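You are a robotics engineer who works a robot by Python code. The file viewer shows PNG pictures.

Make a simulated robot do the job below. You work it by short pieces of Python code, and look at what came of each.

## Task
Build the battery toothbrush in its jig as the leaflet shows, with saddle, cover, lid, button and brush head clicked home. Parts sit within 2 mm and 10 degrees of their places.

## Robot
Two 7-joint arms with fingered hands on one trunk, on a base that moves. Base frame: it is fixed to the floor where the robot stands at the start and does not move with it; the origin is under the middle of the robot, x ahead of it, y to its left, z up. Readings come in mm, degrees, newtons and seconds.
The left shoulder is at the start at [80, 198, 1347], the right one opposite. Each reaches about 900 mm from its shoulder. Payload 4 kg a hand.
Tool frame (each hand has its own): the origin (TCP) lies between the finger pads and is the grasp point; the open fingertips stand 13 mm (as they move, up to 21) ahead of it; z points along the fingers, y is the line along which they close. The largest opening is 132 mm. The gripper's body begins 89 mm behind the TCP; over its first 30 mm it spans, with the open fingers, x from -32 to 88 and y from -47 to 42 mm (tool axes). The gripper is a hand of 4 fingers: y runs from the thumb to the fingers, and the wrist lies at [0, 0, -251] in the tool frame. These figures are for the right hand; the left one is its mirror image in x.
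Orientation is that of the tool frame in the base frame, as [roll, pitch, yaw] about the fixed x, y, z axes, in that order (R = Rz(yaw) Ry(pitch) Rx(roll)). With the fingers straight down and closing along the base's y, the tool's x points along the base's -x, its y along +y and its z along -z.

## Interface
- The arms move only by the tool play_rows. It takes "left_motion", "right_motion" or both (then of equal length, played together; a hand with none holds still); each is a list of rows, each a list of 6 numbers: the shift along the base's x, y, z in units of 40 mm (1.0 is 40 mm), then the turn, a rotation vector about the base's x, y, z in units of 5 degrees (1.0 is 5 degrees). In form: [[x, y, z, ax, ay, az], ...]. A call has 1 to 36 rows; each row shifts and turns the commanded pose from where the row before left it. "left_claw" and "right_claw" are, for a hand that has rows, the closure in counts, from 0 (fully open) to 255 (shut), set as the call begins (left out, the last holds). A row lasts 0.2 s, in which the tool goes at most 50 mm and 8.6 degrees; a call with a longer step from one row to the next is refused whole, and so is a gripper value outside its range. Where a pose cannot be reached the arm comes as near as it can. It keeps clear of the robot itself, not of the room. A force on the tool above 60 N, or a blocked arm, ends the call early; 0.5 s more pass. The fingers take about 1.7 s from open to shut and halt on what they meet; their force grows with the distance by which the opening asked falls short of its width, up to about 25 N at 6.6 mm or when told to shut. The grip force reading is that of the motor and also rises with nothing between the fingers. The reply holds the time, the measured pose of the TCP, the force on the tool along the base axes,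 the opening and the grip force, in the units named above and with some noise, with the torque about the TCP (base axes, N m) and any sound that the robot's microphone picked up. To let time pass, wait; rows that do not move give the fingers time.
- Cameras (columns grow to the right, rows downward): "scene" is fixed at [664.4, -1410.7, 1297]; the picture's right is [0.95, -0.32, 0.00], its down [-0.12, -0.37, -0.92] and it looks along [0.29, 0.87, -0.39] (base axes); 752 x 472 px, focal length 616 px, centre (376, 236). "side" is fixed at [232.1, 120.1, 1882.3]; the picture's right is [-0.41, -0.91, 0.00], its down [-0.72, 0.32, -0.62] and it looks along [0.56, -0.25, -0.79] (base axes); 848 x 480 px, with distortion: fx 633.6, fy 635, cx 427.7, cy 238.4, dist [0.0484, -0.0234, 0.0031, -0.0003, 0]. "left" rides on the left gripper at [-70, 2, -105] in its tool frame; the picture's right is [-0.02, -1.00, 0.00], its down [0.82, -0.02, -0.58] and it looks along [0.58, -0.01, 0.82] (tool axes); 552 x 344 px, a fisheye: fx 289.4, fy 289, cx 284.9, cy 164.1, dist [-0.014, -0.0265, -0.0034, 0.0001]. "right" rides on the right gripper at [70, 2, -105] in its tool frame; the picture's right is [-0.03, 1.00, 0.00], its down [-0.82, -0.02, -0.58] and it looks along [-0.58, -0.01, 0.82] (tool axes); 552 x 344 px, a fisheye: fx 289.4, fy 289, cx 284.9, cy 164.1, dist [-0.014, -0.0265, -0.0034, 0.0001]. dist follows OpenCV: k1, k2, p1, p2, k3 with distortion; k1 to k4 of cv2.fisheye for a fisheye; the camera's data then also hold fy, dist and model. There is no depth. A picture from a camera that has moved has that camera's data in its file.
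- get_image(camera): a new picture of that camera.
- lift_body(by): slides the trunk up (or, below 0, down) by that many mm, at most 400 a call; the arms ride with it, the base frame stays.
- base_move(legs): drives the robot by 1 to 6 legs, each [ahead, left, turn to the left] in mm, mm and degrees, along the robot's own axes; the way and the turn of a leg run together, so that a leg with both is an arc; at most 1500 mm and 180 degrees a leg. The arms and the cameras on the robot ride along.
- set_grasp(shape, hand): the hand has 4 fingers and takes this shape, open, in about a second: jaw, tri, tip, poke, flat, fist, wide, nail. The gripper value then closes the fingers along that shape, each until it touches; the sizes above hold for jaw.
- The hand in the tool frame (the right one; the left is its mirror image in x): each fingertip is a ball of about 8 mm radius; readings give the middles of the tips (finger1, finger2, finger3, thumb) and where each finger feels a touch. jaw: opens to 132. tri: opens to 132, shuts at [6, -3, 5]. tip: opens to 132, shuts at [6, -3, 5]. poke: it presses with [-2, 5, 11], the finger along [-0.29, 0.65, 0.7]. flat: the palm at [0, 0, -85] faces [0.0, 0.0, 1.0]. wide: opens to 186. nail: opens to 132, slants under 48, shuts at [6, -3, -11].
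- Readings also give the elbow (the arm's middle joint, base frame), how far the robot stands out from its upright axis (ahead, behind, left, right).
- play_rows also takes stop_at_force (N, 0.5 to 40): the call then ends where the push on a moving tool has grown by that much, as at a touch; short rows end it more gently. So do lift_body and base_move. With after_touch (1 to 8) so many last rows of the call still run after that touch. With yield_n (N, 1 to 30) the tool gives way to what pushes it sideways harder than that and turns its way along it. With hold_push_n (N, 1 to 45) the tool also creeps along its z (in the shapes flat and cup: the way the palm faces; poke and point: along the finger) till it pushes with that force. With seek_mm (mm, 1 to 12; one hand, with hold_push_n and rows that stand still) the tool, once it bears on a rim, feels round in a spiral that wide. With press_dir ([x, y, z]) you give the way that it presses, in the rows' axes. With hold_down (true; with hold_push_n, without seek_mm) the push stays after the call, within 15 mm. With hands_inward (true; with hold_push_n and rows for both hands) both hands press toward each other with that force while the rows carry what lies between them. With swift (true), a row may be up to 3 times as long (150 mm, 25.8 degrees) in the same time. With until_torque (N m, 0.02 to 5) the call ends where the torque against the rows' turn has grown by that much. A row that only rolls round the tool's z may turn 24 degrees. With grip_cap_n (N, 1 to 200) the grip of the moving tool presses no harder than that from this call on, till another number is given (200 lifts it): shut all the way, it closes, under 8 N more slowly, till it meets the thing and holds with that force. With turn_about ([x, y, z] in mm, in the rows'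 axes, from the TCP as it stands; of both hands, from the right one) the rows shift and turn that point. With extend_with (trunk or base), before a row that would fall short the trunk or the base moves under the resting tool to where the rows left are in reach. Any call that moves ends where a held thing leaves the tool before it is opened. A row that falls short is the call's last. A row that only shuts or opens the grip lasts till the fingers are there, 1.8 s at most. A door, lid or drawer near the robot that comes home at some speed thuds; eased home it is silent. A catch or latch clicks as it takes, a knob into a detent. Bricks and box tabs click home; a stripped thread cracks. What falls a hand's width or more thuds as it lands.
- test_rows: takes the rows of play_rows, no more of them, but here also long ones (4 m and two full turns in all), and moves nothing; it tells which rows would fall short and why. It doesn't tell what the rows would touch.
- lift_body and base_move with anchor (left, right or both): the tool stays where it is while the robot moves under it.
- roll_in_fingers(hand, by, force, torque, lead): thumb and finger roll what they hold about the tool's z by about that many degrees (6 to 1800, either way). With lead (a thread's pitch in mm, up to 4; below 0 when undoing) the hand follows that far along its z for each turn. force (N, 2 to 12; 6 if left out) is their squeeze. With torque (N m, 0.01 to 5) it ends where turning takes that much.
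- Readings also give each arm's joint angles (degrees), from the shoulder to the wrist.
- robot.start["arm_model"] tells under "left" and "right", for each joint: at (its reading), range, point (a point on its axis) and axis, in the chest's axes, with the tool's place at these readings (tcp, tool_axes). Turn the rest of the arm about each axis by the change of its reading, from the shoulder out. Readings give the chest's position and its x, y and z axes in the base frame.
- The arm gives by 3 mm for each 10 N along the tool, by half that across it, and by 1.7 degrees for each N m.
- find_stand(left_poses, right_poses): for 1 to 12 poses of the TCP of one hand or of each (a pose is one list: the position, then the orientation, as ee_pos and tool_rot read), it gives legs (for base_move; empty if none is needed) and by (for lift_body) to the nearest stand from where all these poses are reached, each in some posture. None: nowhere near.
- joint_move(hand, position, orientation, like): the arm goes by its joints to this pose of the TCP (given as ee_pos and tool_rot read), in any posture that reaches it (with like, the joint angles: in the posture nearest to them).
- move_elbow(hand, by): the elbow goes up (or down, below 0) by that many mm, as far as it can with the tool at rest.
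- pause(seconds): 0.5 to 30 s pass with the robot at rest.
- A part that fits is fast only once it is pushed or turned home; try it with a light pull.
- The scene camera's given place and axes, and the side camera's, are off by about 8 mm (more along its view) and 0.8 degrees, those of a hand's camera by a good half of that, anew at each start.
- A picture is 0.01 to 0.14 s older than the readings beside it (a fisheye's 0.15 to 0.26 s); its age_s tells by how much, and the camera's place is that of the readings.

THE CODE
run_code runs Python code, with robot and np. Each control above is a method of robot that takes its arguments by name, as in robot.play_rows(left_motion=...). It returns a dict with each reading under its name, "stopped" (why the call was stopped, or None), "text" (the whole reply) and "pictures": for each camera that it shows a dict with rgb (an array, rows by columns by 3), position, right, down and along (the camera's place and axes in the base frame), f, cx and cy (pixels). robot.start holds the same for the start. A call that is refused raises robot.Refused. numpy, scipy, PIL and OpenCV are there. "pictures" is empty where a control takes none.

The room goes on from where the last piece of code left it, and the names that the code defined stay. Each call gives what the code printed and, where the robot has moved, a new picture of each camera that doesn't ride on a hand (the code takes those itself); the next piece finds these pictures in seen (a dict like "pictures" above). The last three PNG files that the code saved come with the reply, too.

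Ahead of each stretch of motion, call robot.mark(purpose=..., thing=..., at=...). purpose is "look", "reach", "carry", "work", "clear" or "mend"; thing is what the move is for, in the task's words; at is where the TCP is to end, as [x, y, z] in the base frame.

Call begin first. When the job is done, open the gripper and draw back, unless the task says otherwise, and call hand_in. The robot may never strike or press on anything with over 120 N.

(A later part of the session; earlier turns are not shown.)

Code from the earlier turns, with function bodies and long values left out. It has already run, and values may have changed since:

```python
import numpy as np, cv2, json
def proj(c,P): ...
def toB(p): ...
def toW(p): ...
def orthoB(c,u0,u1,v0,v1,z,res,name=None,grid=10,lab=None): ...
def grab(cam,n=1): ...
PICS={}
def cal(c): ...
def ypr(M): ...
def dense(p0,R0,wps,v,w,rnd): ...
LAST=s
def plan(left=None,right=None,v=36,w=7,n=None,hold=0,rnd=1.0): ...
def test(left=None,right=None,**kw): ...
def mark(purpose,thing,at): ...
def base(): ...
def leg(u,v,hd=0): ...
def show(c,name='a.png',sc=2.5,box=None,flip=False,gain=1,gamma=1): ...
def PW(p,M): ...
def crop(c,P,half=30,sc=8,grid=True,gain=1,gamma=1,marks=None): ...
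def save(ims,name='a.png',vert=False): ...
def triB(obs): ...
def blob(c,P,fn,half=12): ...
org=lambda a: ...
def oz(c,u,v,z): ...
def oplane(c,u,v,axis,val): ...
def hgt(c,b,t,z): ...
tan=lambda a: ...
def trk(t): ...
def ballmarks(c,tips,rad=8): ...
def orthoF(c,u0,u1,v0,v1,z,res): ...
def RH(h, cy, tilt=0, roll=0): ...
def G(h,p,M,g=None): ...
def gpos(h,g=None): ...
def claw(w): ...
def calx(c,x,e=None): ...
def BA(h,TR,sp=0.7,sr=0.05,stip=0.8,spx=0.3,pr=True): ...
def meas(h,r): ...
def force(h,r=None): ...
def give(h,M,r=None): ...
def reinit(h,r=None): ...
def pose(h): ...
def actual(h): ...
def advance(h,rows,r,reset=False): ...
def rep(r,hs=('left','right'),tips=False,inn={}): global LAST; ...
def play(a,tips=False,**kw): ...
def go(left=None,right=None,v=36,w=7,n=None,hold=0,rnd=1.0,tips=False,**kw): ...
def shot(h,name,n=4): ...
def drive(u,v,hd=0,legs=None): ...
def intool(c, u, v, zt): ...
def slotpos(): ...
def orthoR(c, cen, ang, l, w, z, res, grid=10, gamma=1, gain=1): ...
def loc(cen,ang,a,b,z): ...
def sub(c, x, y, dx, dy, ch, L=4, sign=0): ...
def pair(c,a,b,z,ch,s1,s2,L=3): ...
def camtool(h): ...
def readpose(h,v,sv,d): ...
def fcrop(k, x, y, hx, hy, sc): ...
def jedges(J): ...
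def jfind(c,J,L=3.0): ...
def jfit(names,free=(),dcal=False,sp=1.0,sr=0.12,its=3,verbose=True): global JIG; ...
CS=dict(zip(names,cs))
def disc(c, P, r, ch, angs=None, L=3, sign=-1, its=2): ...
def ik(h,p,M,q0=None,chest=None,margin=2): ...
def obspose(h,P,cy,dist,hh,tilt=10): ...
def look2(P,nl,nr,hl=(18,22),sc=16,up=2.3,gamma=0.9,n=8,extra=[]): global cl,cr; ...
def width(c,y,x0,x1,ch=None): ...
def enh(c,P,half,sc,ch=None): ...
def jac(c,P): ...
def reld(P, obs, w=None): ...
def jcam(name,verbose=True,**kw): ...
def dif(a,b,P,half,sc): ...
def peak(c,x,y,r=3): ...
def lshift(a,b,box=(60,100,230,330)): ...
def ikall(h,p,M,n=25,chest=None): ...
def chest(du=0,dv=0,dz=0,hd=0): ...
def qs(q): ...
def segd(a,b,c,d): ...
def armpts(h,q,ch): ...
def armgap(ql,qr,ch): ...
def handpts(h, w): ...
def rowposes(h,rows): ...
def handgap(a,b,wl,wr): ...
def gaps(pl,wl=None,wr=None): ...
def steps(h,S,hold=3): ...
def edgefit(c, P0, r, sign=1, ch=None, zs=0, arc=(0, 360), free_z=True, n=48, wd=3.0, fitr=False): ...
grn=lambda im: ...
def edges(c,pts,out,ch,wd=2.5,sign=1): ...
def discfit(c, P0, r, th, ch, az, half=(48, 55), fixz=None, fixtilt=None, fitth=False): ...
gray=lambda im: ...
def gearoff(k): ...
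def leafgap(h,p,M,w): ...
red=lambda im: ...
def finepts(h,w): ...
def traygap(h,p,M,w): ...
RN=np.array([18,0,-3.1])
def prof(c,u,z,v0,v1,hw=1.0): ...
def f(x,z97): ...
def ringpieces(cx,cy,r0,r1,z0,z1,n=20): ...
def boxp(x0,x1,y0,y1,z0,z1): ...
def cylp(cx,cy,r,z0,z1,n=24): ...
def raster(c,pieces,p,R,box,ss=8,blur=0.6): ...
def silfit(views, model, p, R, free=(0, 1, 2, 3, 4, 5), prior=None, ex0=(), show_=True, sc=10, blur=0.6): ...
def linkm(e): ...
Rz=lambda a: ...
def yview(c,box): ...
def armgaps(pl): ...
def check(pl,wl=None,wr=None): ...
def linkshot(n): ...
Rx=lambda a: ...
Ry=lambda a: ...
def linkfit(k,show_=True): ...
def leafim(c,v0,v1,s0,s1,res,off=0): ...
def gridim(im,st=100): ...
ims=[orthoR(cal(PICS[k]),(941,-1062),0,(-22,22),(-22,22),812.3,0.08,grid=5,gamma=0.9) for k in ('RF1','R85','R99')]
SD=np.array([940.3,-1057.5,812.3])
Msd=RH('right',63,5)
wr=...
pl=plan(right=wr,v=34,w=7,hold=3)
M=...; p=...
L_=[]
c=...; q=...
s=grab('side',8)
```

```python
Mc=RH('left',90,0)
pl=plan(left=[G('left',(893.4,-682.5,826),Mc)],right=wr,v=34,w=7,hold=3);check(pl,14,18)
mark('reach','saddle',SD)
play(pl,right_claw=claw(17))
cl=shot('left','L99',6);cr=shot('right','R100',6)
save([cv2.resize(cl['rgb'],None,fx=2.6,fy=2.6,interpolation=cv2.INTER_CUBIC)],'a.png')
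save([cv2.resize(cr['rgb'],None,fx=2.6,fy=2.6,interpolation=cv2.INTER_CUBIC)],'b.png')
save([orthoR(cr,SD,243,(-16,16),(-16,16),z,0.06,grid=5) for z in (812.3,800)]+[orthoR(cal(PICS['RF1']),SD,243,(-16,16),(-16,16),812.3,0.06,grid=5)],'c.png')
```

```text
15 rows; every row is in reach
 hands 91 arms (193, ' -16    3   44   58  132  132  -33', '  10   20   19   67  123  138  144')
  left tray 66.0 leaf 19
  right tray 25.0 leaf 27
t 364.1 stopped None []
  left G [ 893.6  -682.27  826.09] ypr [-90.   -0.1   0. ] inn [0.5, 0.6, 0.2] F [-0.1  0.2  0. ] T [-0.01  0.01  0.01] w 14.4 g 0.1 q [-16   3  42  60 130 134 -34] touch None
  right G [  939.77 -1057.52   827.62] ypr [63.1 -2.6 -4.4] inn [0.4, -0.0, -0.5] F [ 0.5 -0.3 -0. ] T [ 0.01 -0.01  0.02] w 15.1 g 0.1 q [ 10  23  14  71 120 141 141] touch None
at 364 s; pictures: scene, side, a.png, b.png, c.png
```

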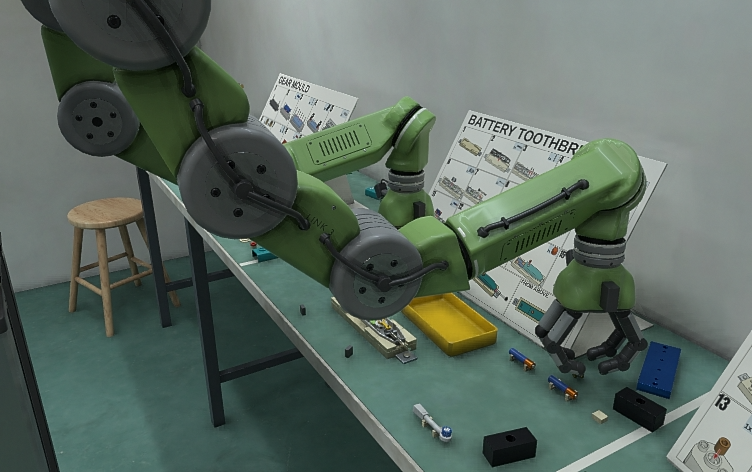

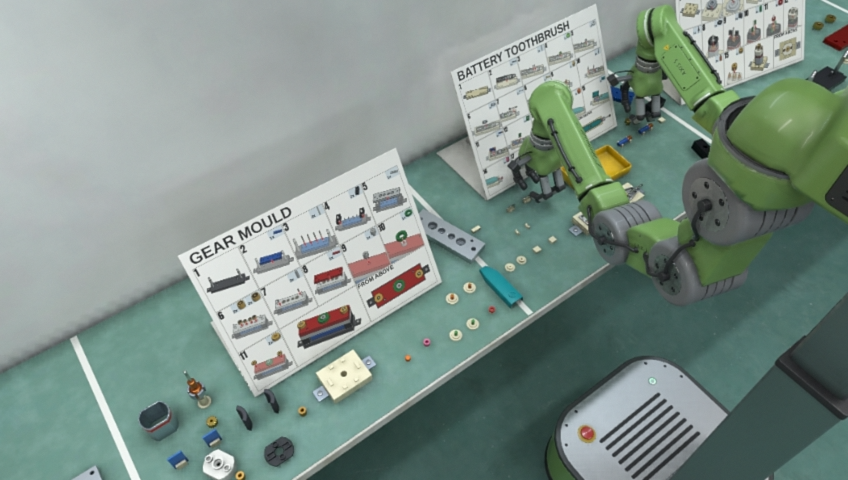

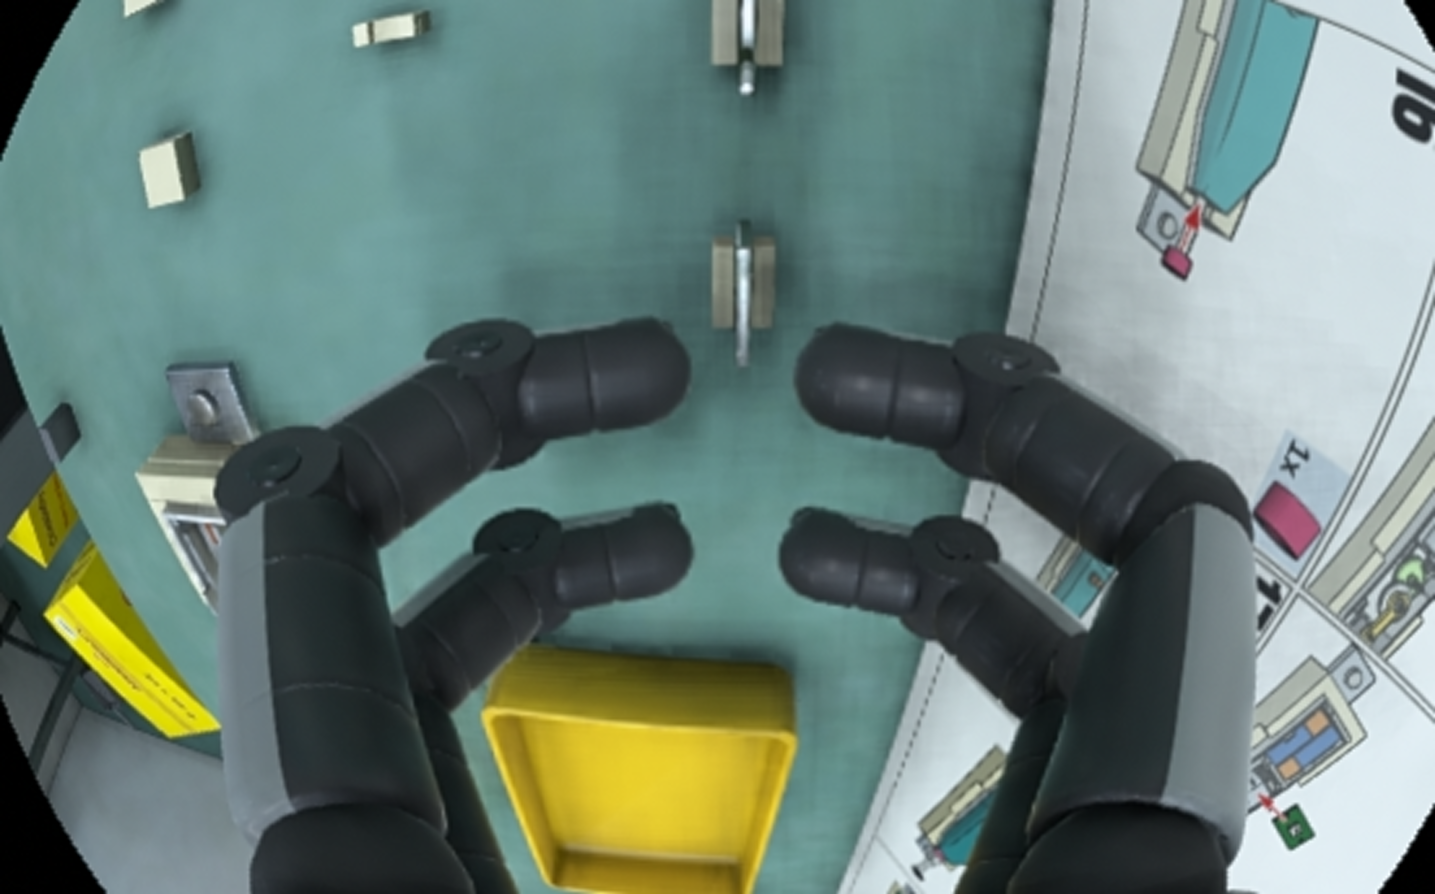

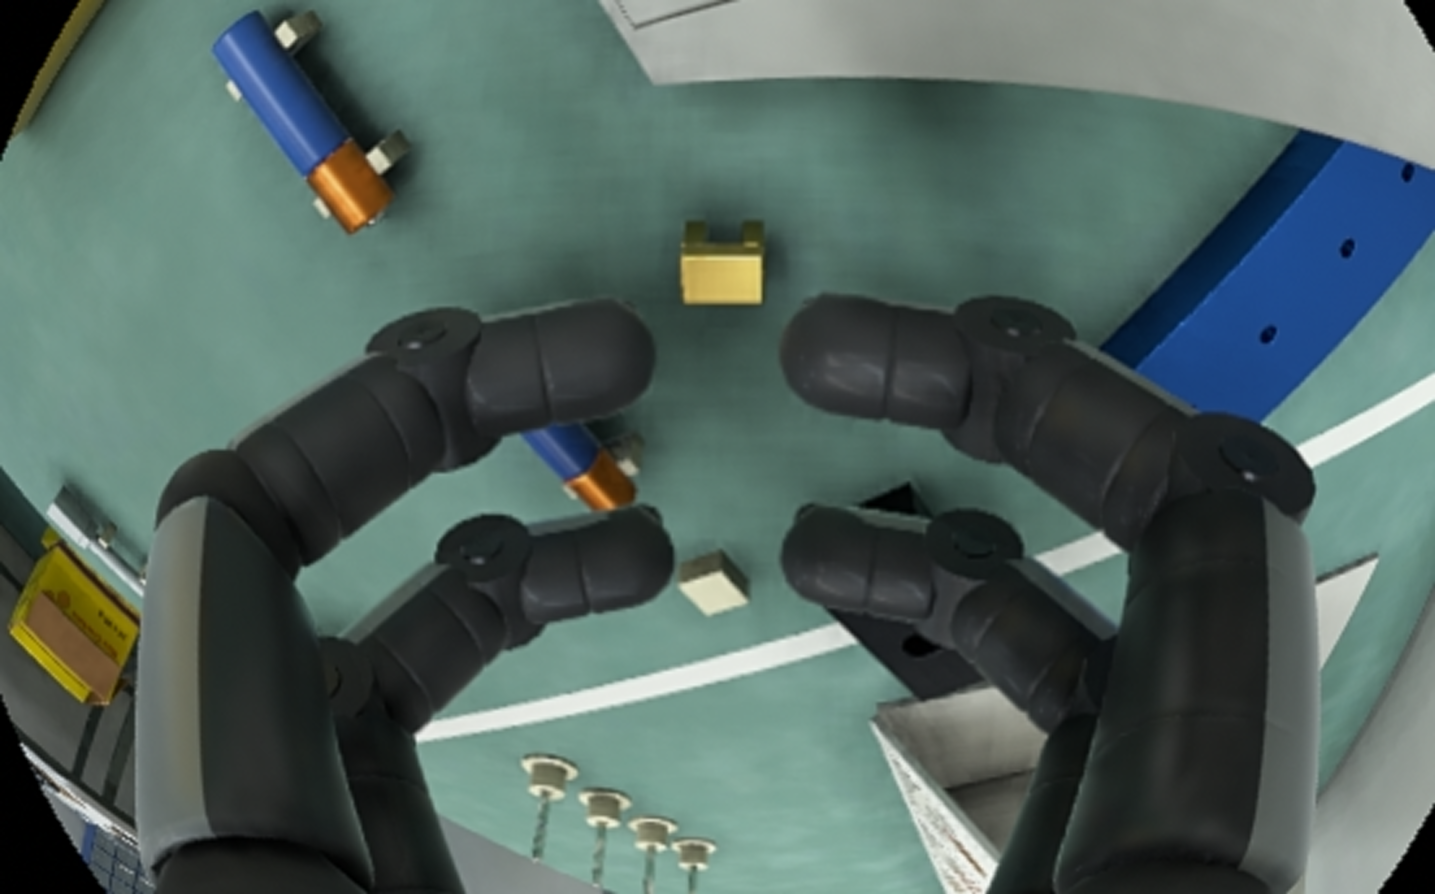

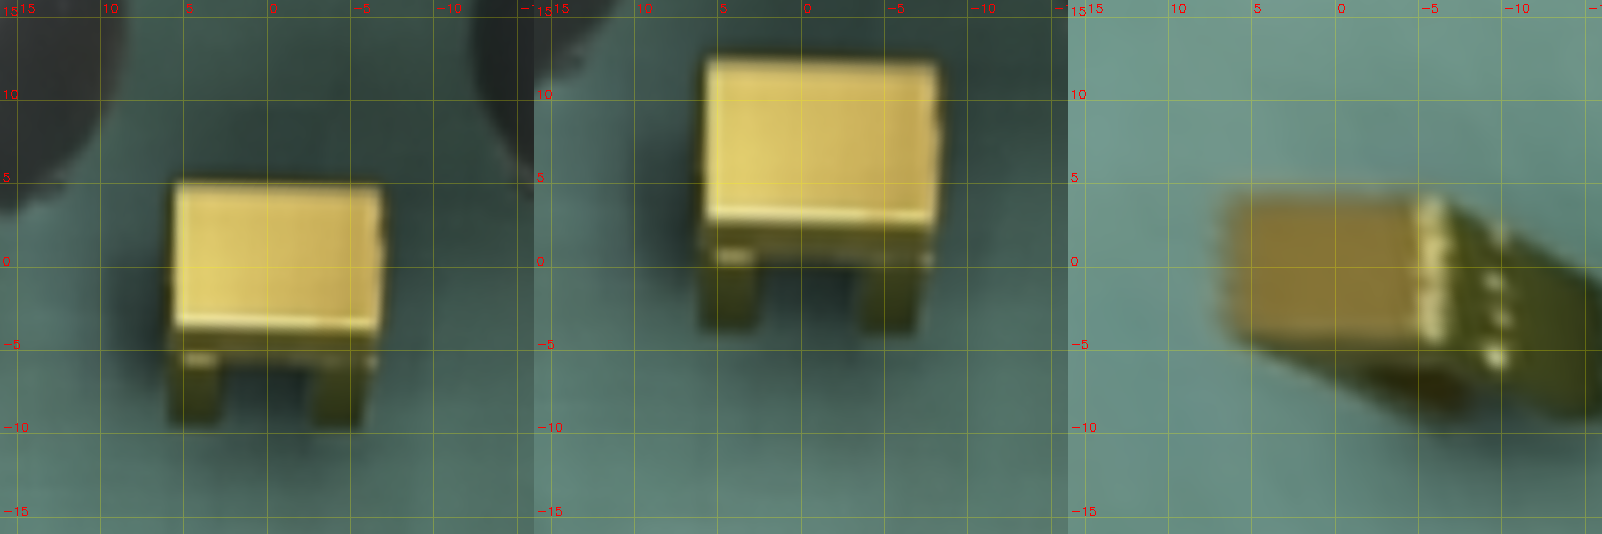

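```python
SD=np.array([939.7,-1057.7,812.3]);Msd=RH('right',62.3,5)
go(right=[G('right',SD+[0,0,-2.4],Msd)],v=6,hold=3)
cr=shot('right','R101',6);g=gpos('right')
save([orthoR(cr,g,242.3,(-16,16),(-16,16),z,0.06,grid=5) for z in (812.3,800)],'a.png')
```

```text
t 365.8 stopped None []
  right G [  939.34 -1057.47   809.66] ypr [62.5 -2.3 -4.5] inn [-0.7, 0.4, -0.5] F [ 0.   0.  -0.2] T [ 0.02  0.03 -0.05] w 15.1 g 0.0 q [ 10  23  11  72 124 136 145] touch None
at 366 s; pictures: scene, side, a.png
```

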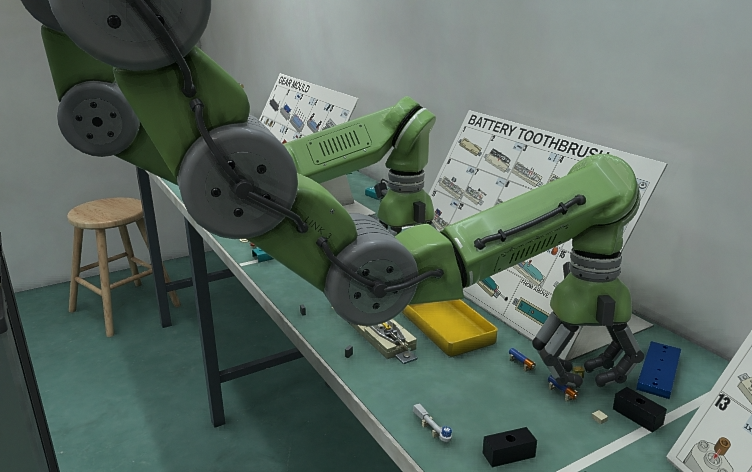

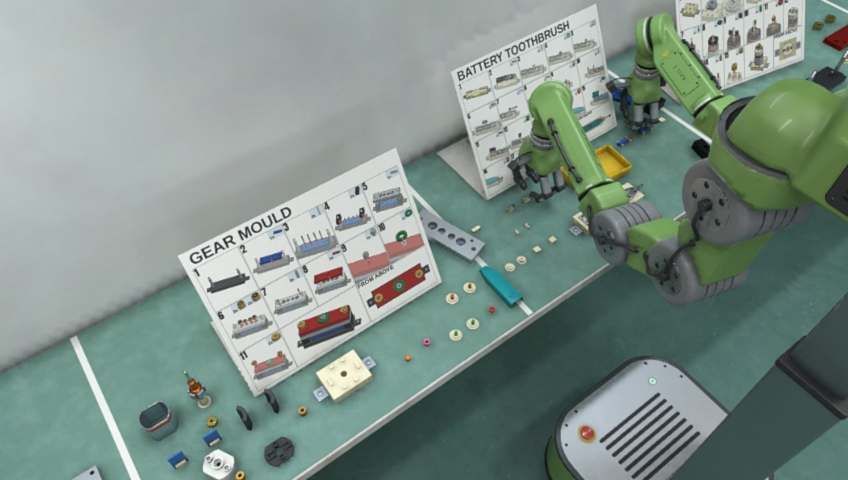

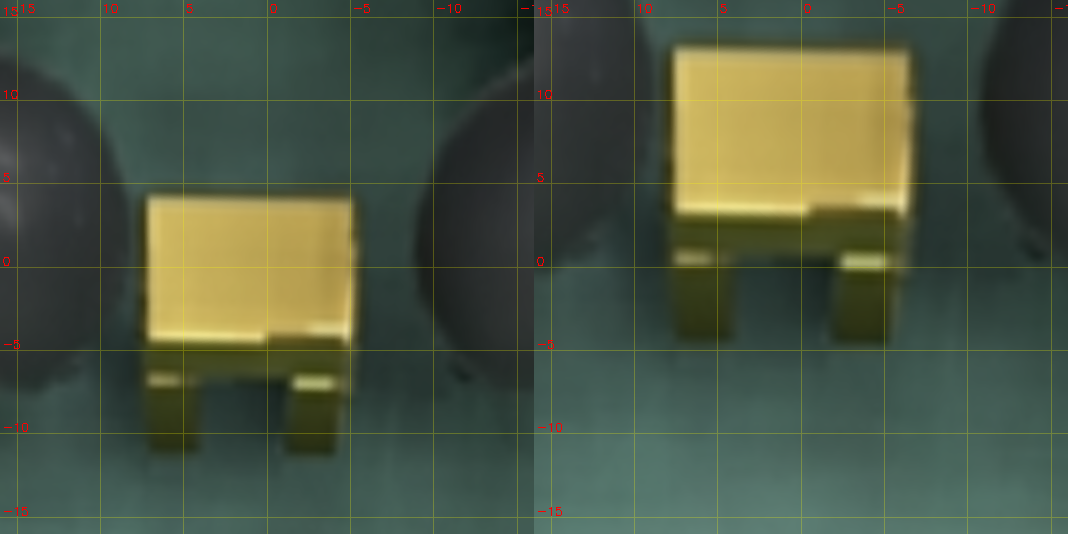

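```python
play(steps('right',[[1.05,-0.45,0.2]],0))
play(steps('right',[],4),right_claw=255,grip_cap_n=7,tips=True)
if LAST['right_grip_force']<4: play(steps('right',[],3),tips=True)
mark('carry','saddle',(764.5,-872.4,845))
play(steps('right',[[0,0,3],[0,0,7]],2),tips=True)
cr=shot('right','R102',6);g=gpos('right')
save([orthoR(cr,g,242.3,(-16,16),(-16,16),z,0.06,grid=5) for z in (g[2]+2,g[2]-10.3)],'a.png')
```

```text
t 366.4 stopped None []
  right G [  940.43 -1057.84   809.63] ypr [62.6 -2.3 -4.6] inn [0.2, 0.2, -0.7] F [ 0.4  0.3 -1.1] T [-0.   -0.01  0.01] w 15.1 g 0.1 q [ 10  23  11  71 124 136 146] touch None
t 367.9 stopped None []
  right G [  940.43 -1057.84   809.63] ypr [62.6 -2.3 -4.6] inn [0.2, 0.8, 0.6] F [ 0.2 -0.1  0.9] T [ 0.05 -0.04 -0.01] w 3.7 g 6.8 q [ 10  23  11  71 124 136 146] touch [[18.2, 6.5, -4.6], None, None, [17.9, -6.5, -4.0]]
   tips [[17.5, 12.0, -11.6], [-17.9, 6.4, -12.4], [-17.4, -5.7, -11.8], [18.3, -11.7, -10.9]]
t 368.9 stopped None []
  right G [  940.55 -1057.7    819.42] ypr [62.6 -2.3 -4.6] inn [0.5, 0.6, -0.8] F [ 0.1 -0.4 -0.2] T [-0.    0.03  0.  ] w 3.3 g 7.3 q [ 10  23  12  72 122 138 144] touch [[18.6, 5.2, -4.2], None, None, [17.5, -6.5, -3.5]]
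   tips [[17.5, 12.0, -11.6], [-17.9, 6.4, -12.4], [-17.4, -5.7, -11.8], [18.3, -11.7, -10.9]]
at 369 s; pictures: scene, side, a.png
```

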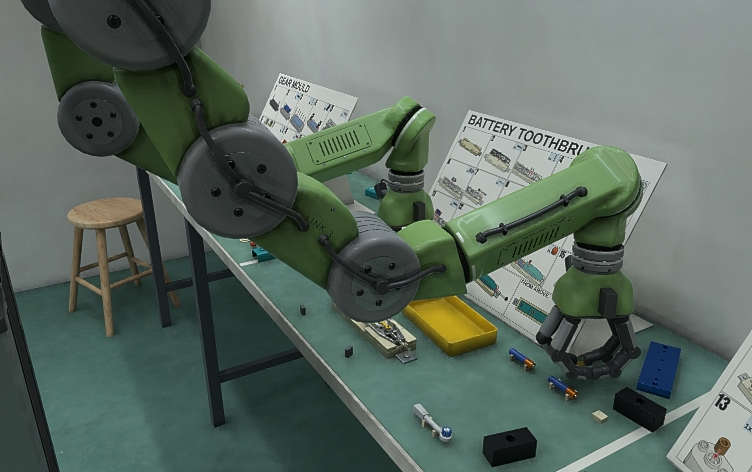

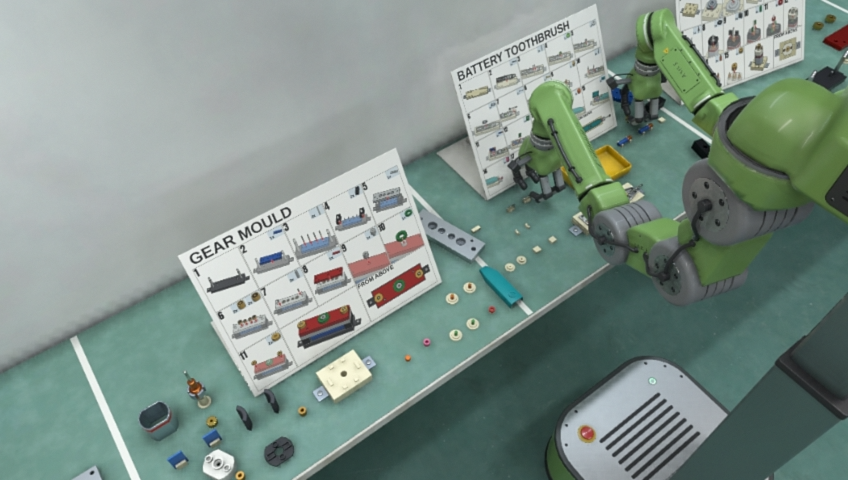

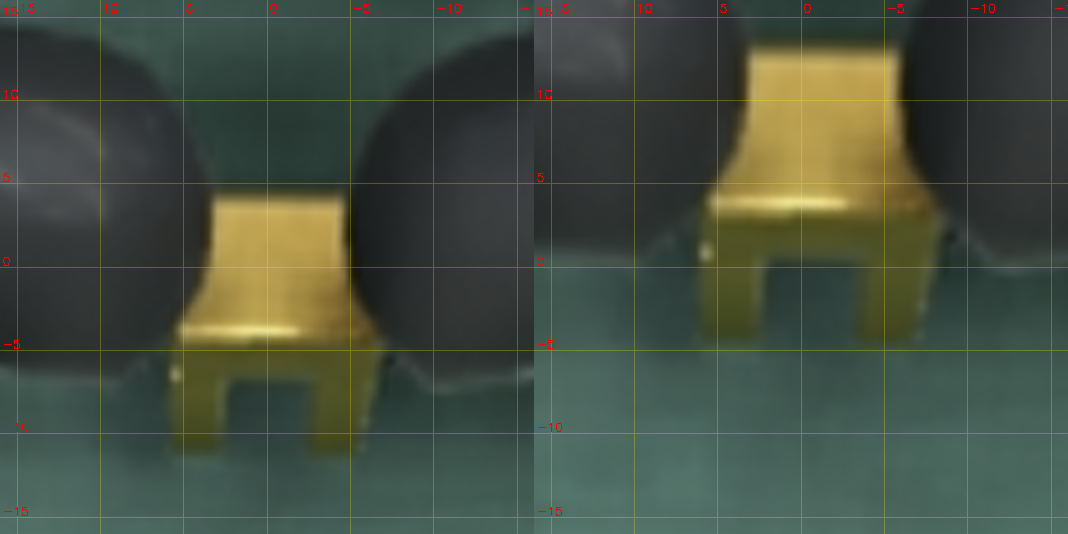

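```python
Ms2=RH('right',90,5);g=gpos('right')
wr=[G('right',g+[-6,0,32],Msd),G('right',(880,-1025,868),RH('right',74,4)),G('right',(790,-905,862),RH('right',90,2)),G('right',(764.5,-872.4,845),RH('right',90,4)),G('right',(764.3,-872.2,837),Ms2)]
pl=plan(right=wr,v=32,w=7,hold=3);check(pl,14,4)
play(pl,tips=True)
shot('right','R103',6);c=jcam('R103');p,M=c['tool'];g=p+M@RN;print(g,ypr(M))
save([cv2.resize(c['rgb'],None,fx=2.6,fy=2.6,interpolation=cv2.INTER_CUBIC)],'b.png')
save([orthoR(c,(764.6,-865),90,(-25,35),(-13,13),z,0.07,grid=5,gamma=0.9) for z in (g[2]+2,g[2]-10.3,826.6,820.5)],'a.png')
```

```text
15 rows; every row is in reach
 hands 101 arms (199, ' -16    3   42   60  130  134  -34', ' -18  -21   43   93  105  159  126')
  right tray 20.0 leaf 26
t 372.0 stopped None []
  right G [ 763.96 -871.97  836.54] ypr [89.8  0.  -4.9] inn [-0.6, 0.3, -0.7] F [ 0.   0.3 -0.3] T [0.   0.05 0.03] w 2.7 g 6.7 q [-18 -21  42  95 101 163 122] touch [[17.3, 5.9, -3.5], None, None, [18.6, -7.2, -2.9]]
   tips [[18.2, 10.9, -9.7], [-17.9, 6.4, -12.4], [-17.4, -5.7, -11.8], [17.6, -11.1, -11.3]]
R103 n 23 rms 0.24 dp [ 0.12 -0.   -0.03] dr [ 0.07 -0.01  0.01]
[ 764.1  -871.86  836.43] [89.81  0.06 -4.84]
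at 372 s; pictures: scene, side, b.png, a.png
```

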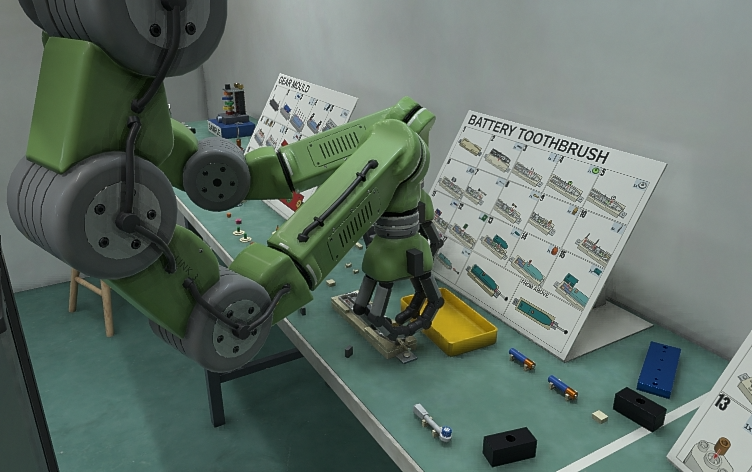

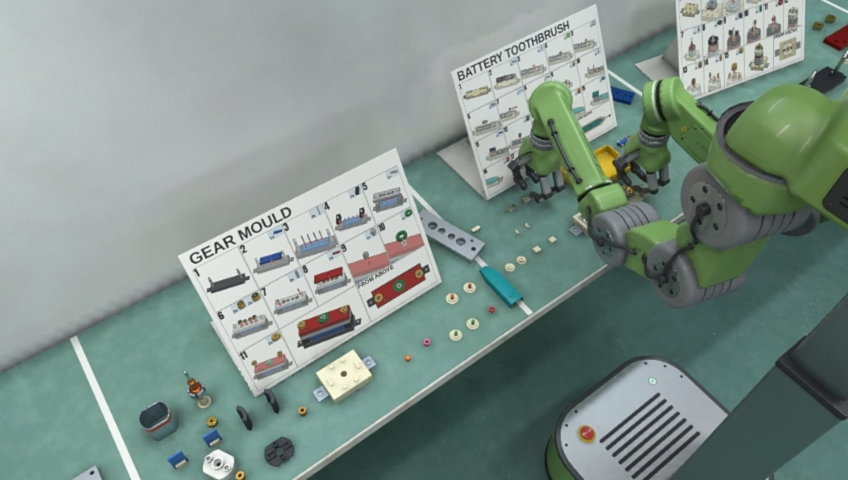

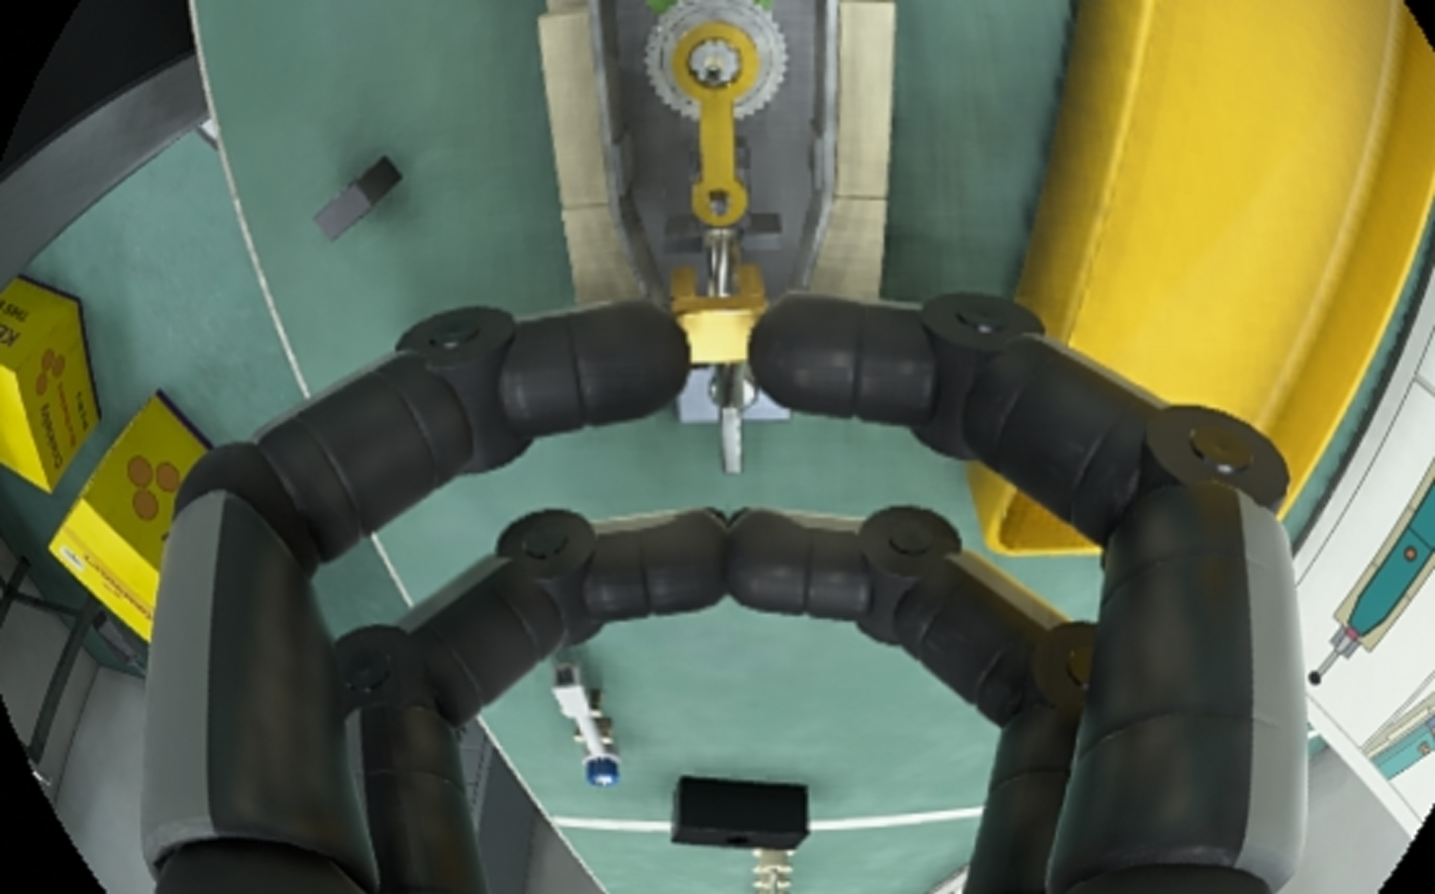

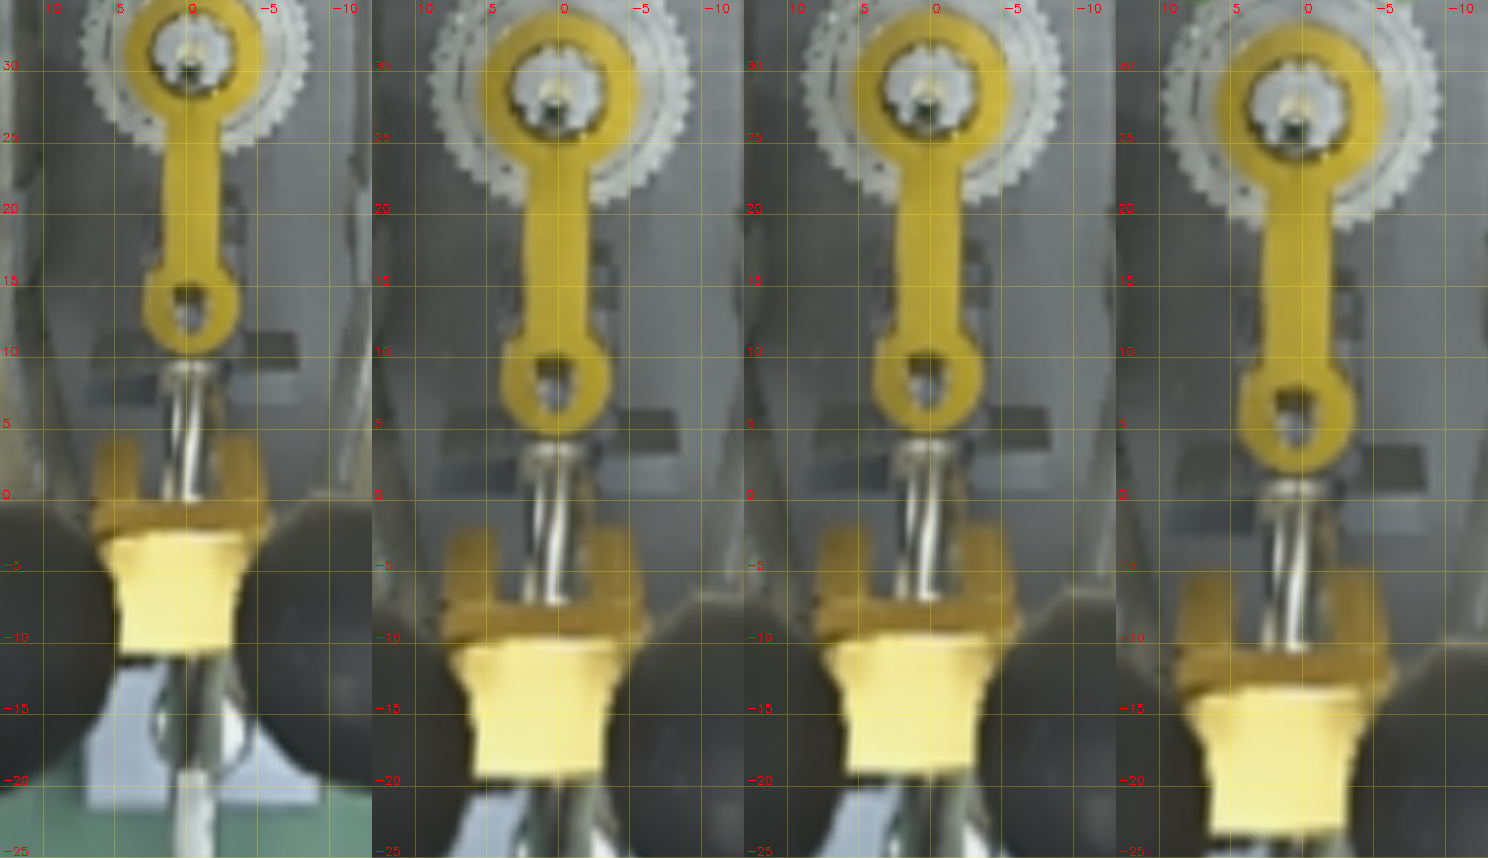

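```python
mark('carry','saddle',(764.8,-872.5,825))
play(steps('right',[[0.8,-0.6,-1.5],[0,0,-2.5],[0,0,-2.5],[0,0,-1.5]]+[[0,0,-0.8]]*7,3),stop_at_force=2,tips=True)
def sadshot(n):
    shot('right',n,6);c=jcam(n);p,M=c['tool'];g=p+M@RN;print(g,ypr(M))
    save([orthoR(c,(764.6,-865),90,(-25,35),(-13,13),z,0.07,grid=5,gamma=0.9) for z in (g[2]+1.5,826.6,822)],'a.png')
sadshot('R104')
```

```text
t 375.0 stopped stopped in row 12 (right hand): the force on the tool changed by as much as was asked; the commanded pose now lies on the row's line, as far along as the tool got ['heard: snap', "stopped in row 12 (right hand): the force on the tool changed by as much as was asked; the commanded pose now lies on the row's line, as far along as the tool got"]
  right G [ 764.26 -872.31  826.28] ypr [89.8  0.  -4.8] inn ([-0.5, 0.3, 3.3], 'reset') F [ 0.2 -0.2 -0.2] T [-0.02 -0.02 -0.02] w 3.0 g 6.8 q [-18 -19  38  96 106 158 127] touch [[17.8, 5.9, -3.8], None, None, [17.6, -7.0, -3.3]]
   tips [[18.1, 11.3, -11.6], [-17.9, 6.4, -12.4], [-17.4, -5.7, -11.8], [18.0, -13.2, -11.6]]
R104 n 25 rms 0.24 dp [ 0.99 -0.19 -0.26] dr [ 0.05 -0.02  0.01]
[ 765.28 -872.42  825.96] [89.78  0.07 -4.73]
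at 375 s; pictures: scene, side, a.png
```

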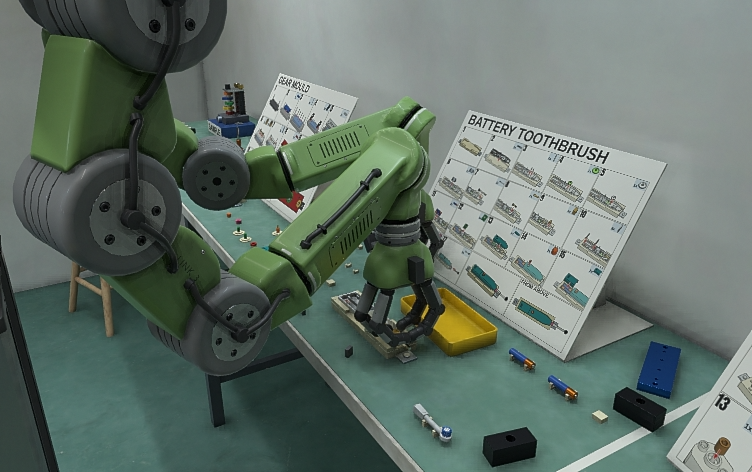

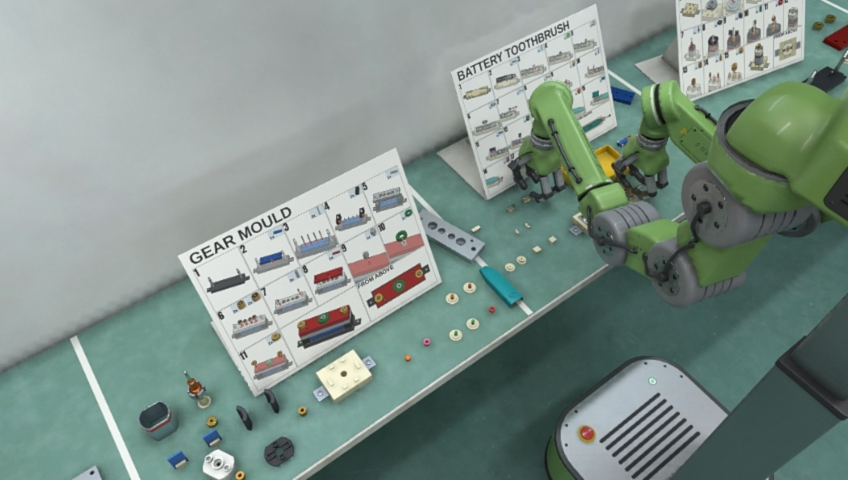

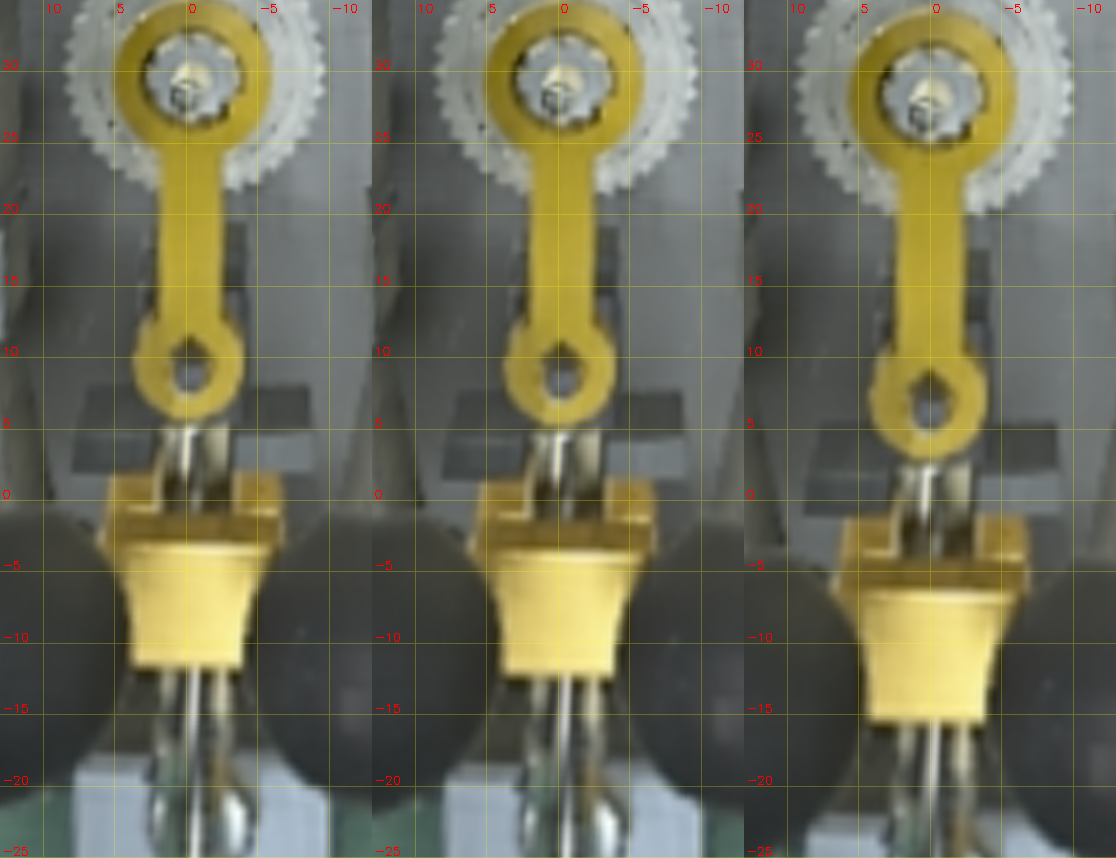

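```python
for k in ('L10','L11','L12','L50','L54','L60','L65','R76','R79','R18'): print(k,toB(CS[k]['position']).round(0),end=';')
ims=[orthoR(CS[k],(764.6,-755),90,(-35,38),(-19,19),z,0.085,grid=5,gamma=0.9) for k,z in (('L12',821.5),('L11',821.5),('R76',821.5),('R18',821.5))]
save(ims,'a.png')
ims=[crop(CS['R76'],(764.6,-745,820),(40,34),11,gamma=0.9),crop(CS['R18'],(764.6,-755,820),(40,34),11,gamma=0.9)]
save(ims,'b.png')
c=PICS['RF2']
save([gridim(leafim(cal(c),-950,-1020,145,205,0.06)),gridim(leafim(cal(PICS['LF1']),-630,-700,70,130,0.06))[:,:700]],'c.png')
```

```text
L10 [ 764. -724.  927.];L11 [ 762. -725.  913.];L12 [ 761. -725.  957.];L50 [ 776. -734.  911.];L54 [ 775. -733.  899.];L60 [ 765. -748.  921.];L65 [ 764. -750.  916.];R76 [ 759. -854.  904.];R79 [ 759. -880.  931.];R18 [ 707. -830.  943.];crop origin 240 157 scale 11
crop origin 394 33 scale 11
at 375 s; pictures: a.png, b.png, c.png
```

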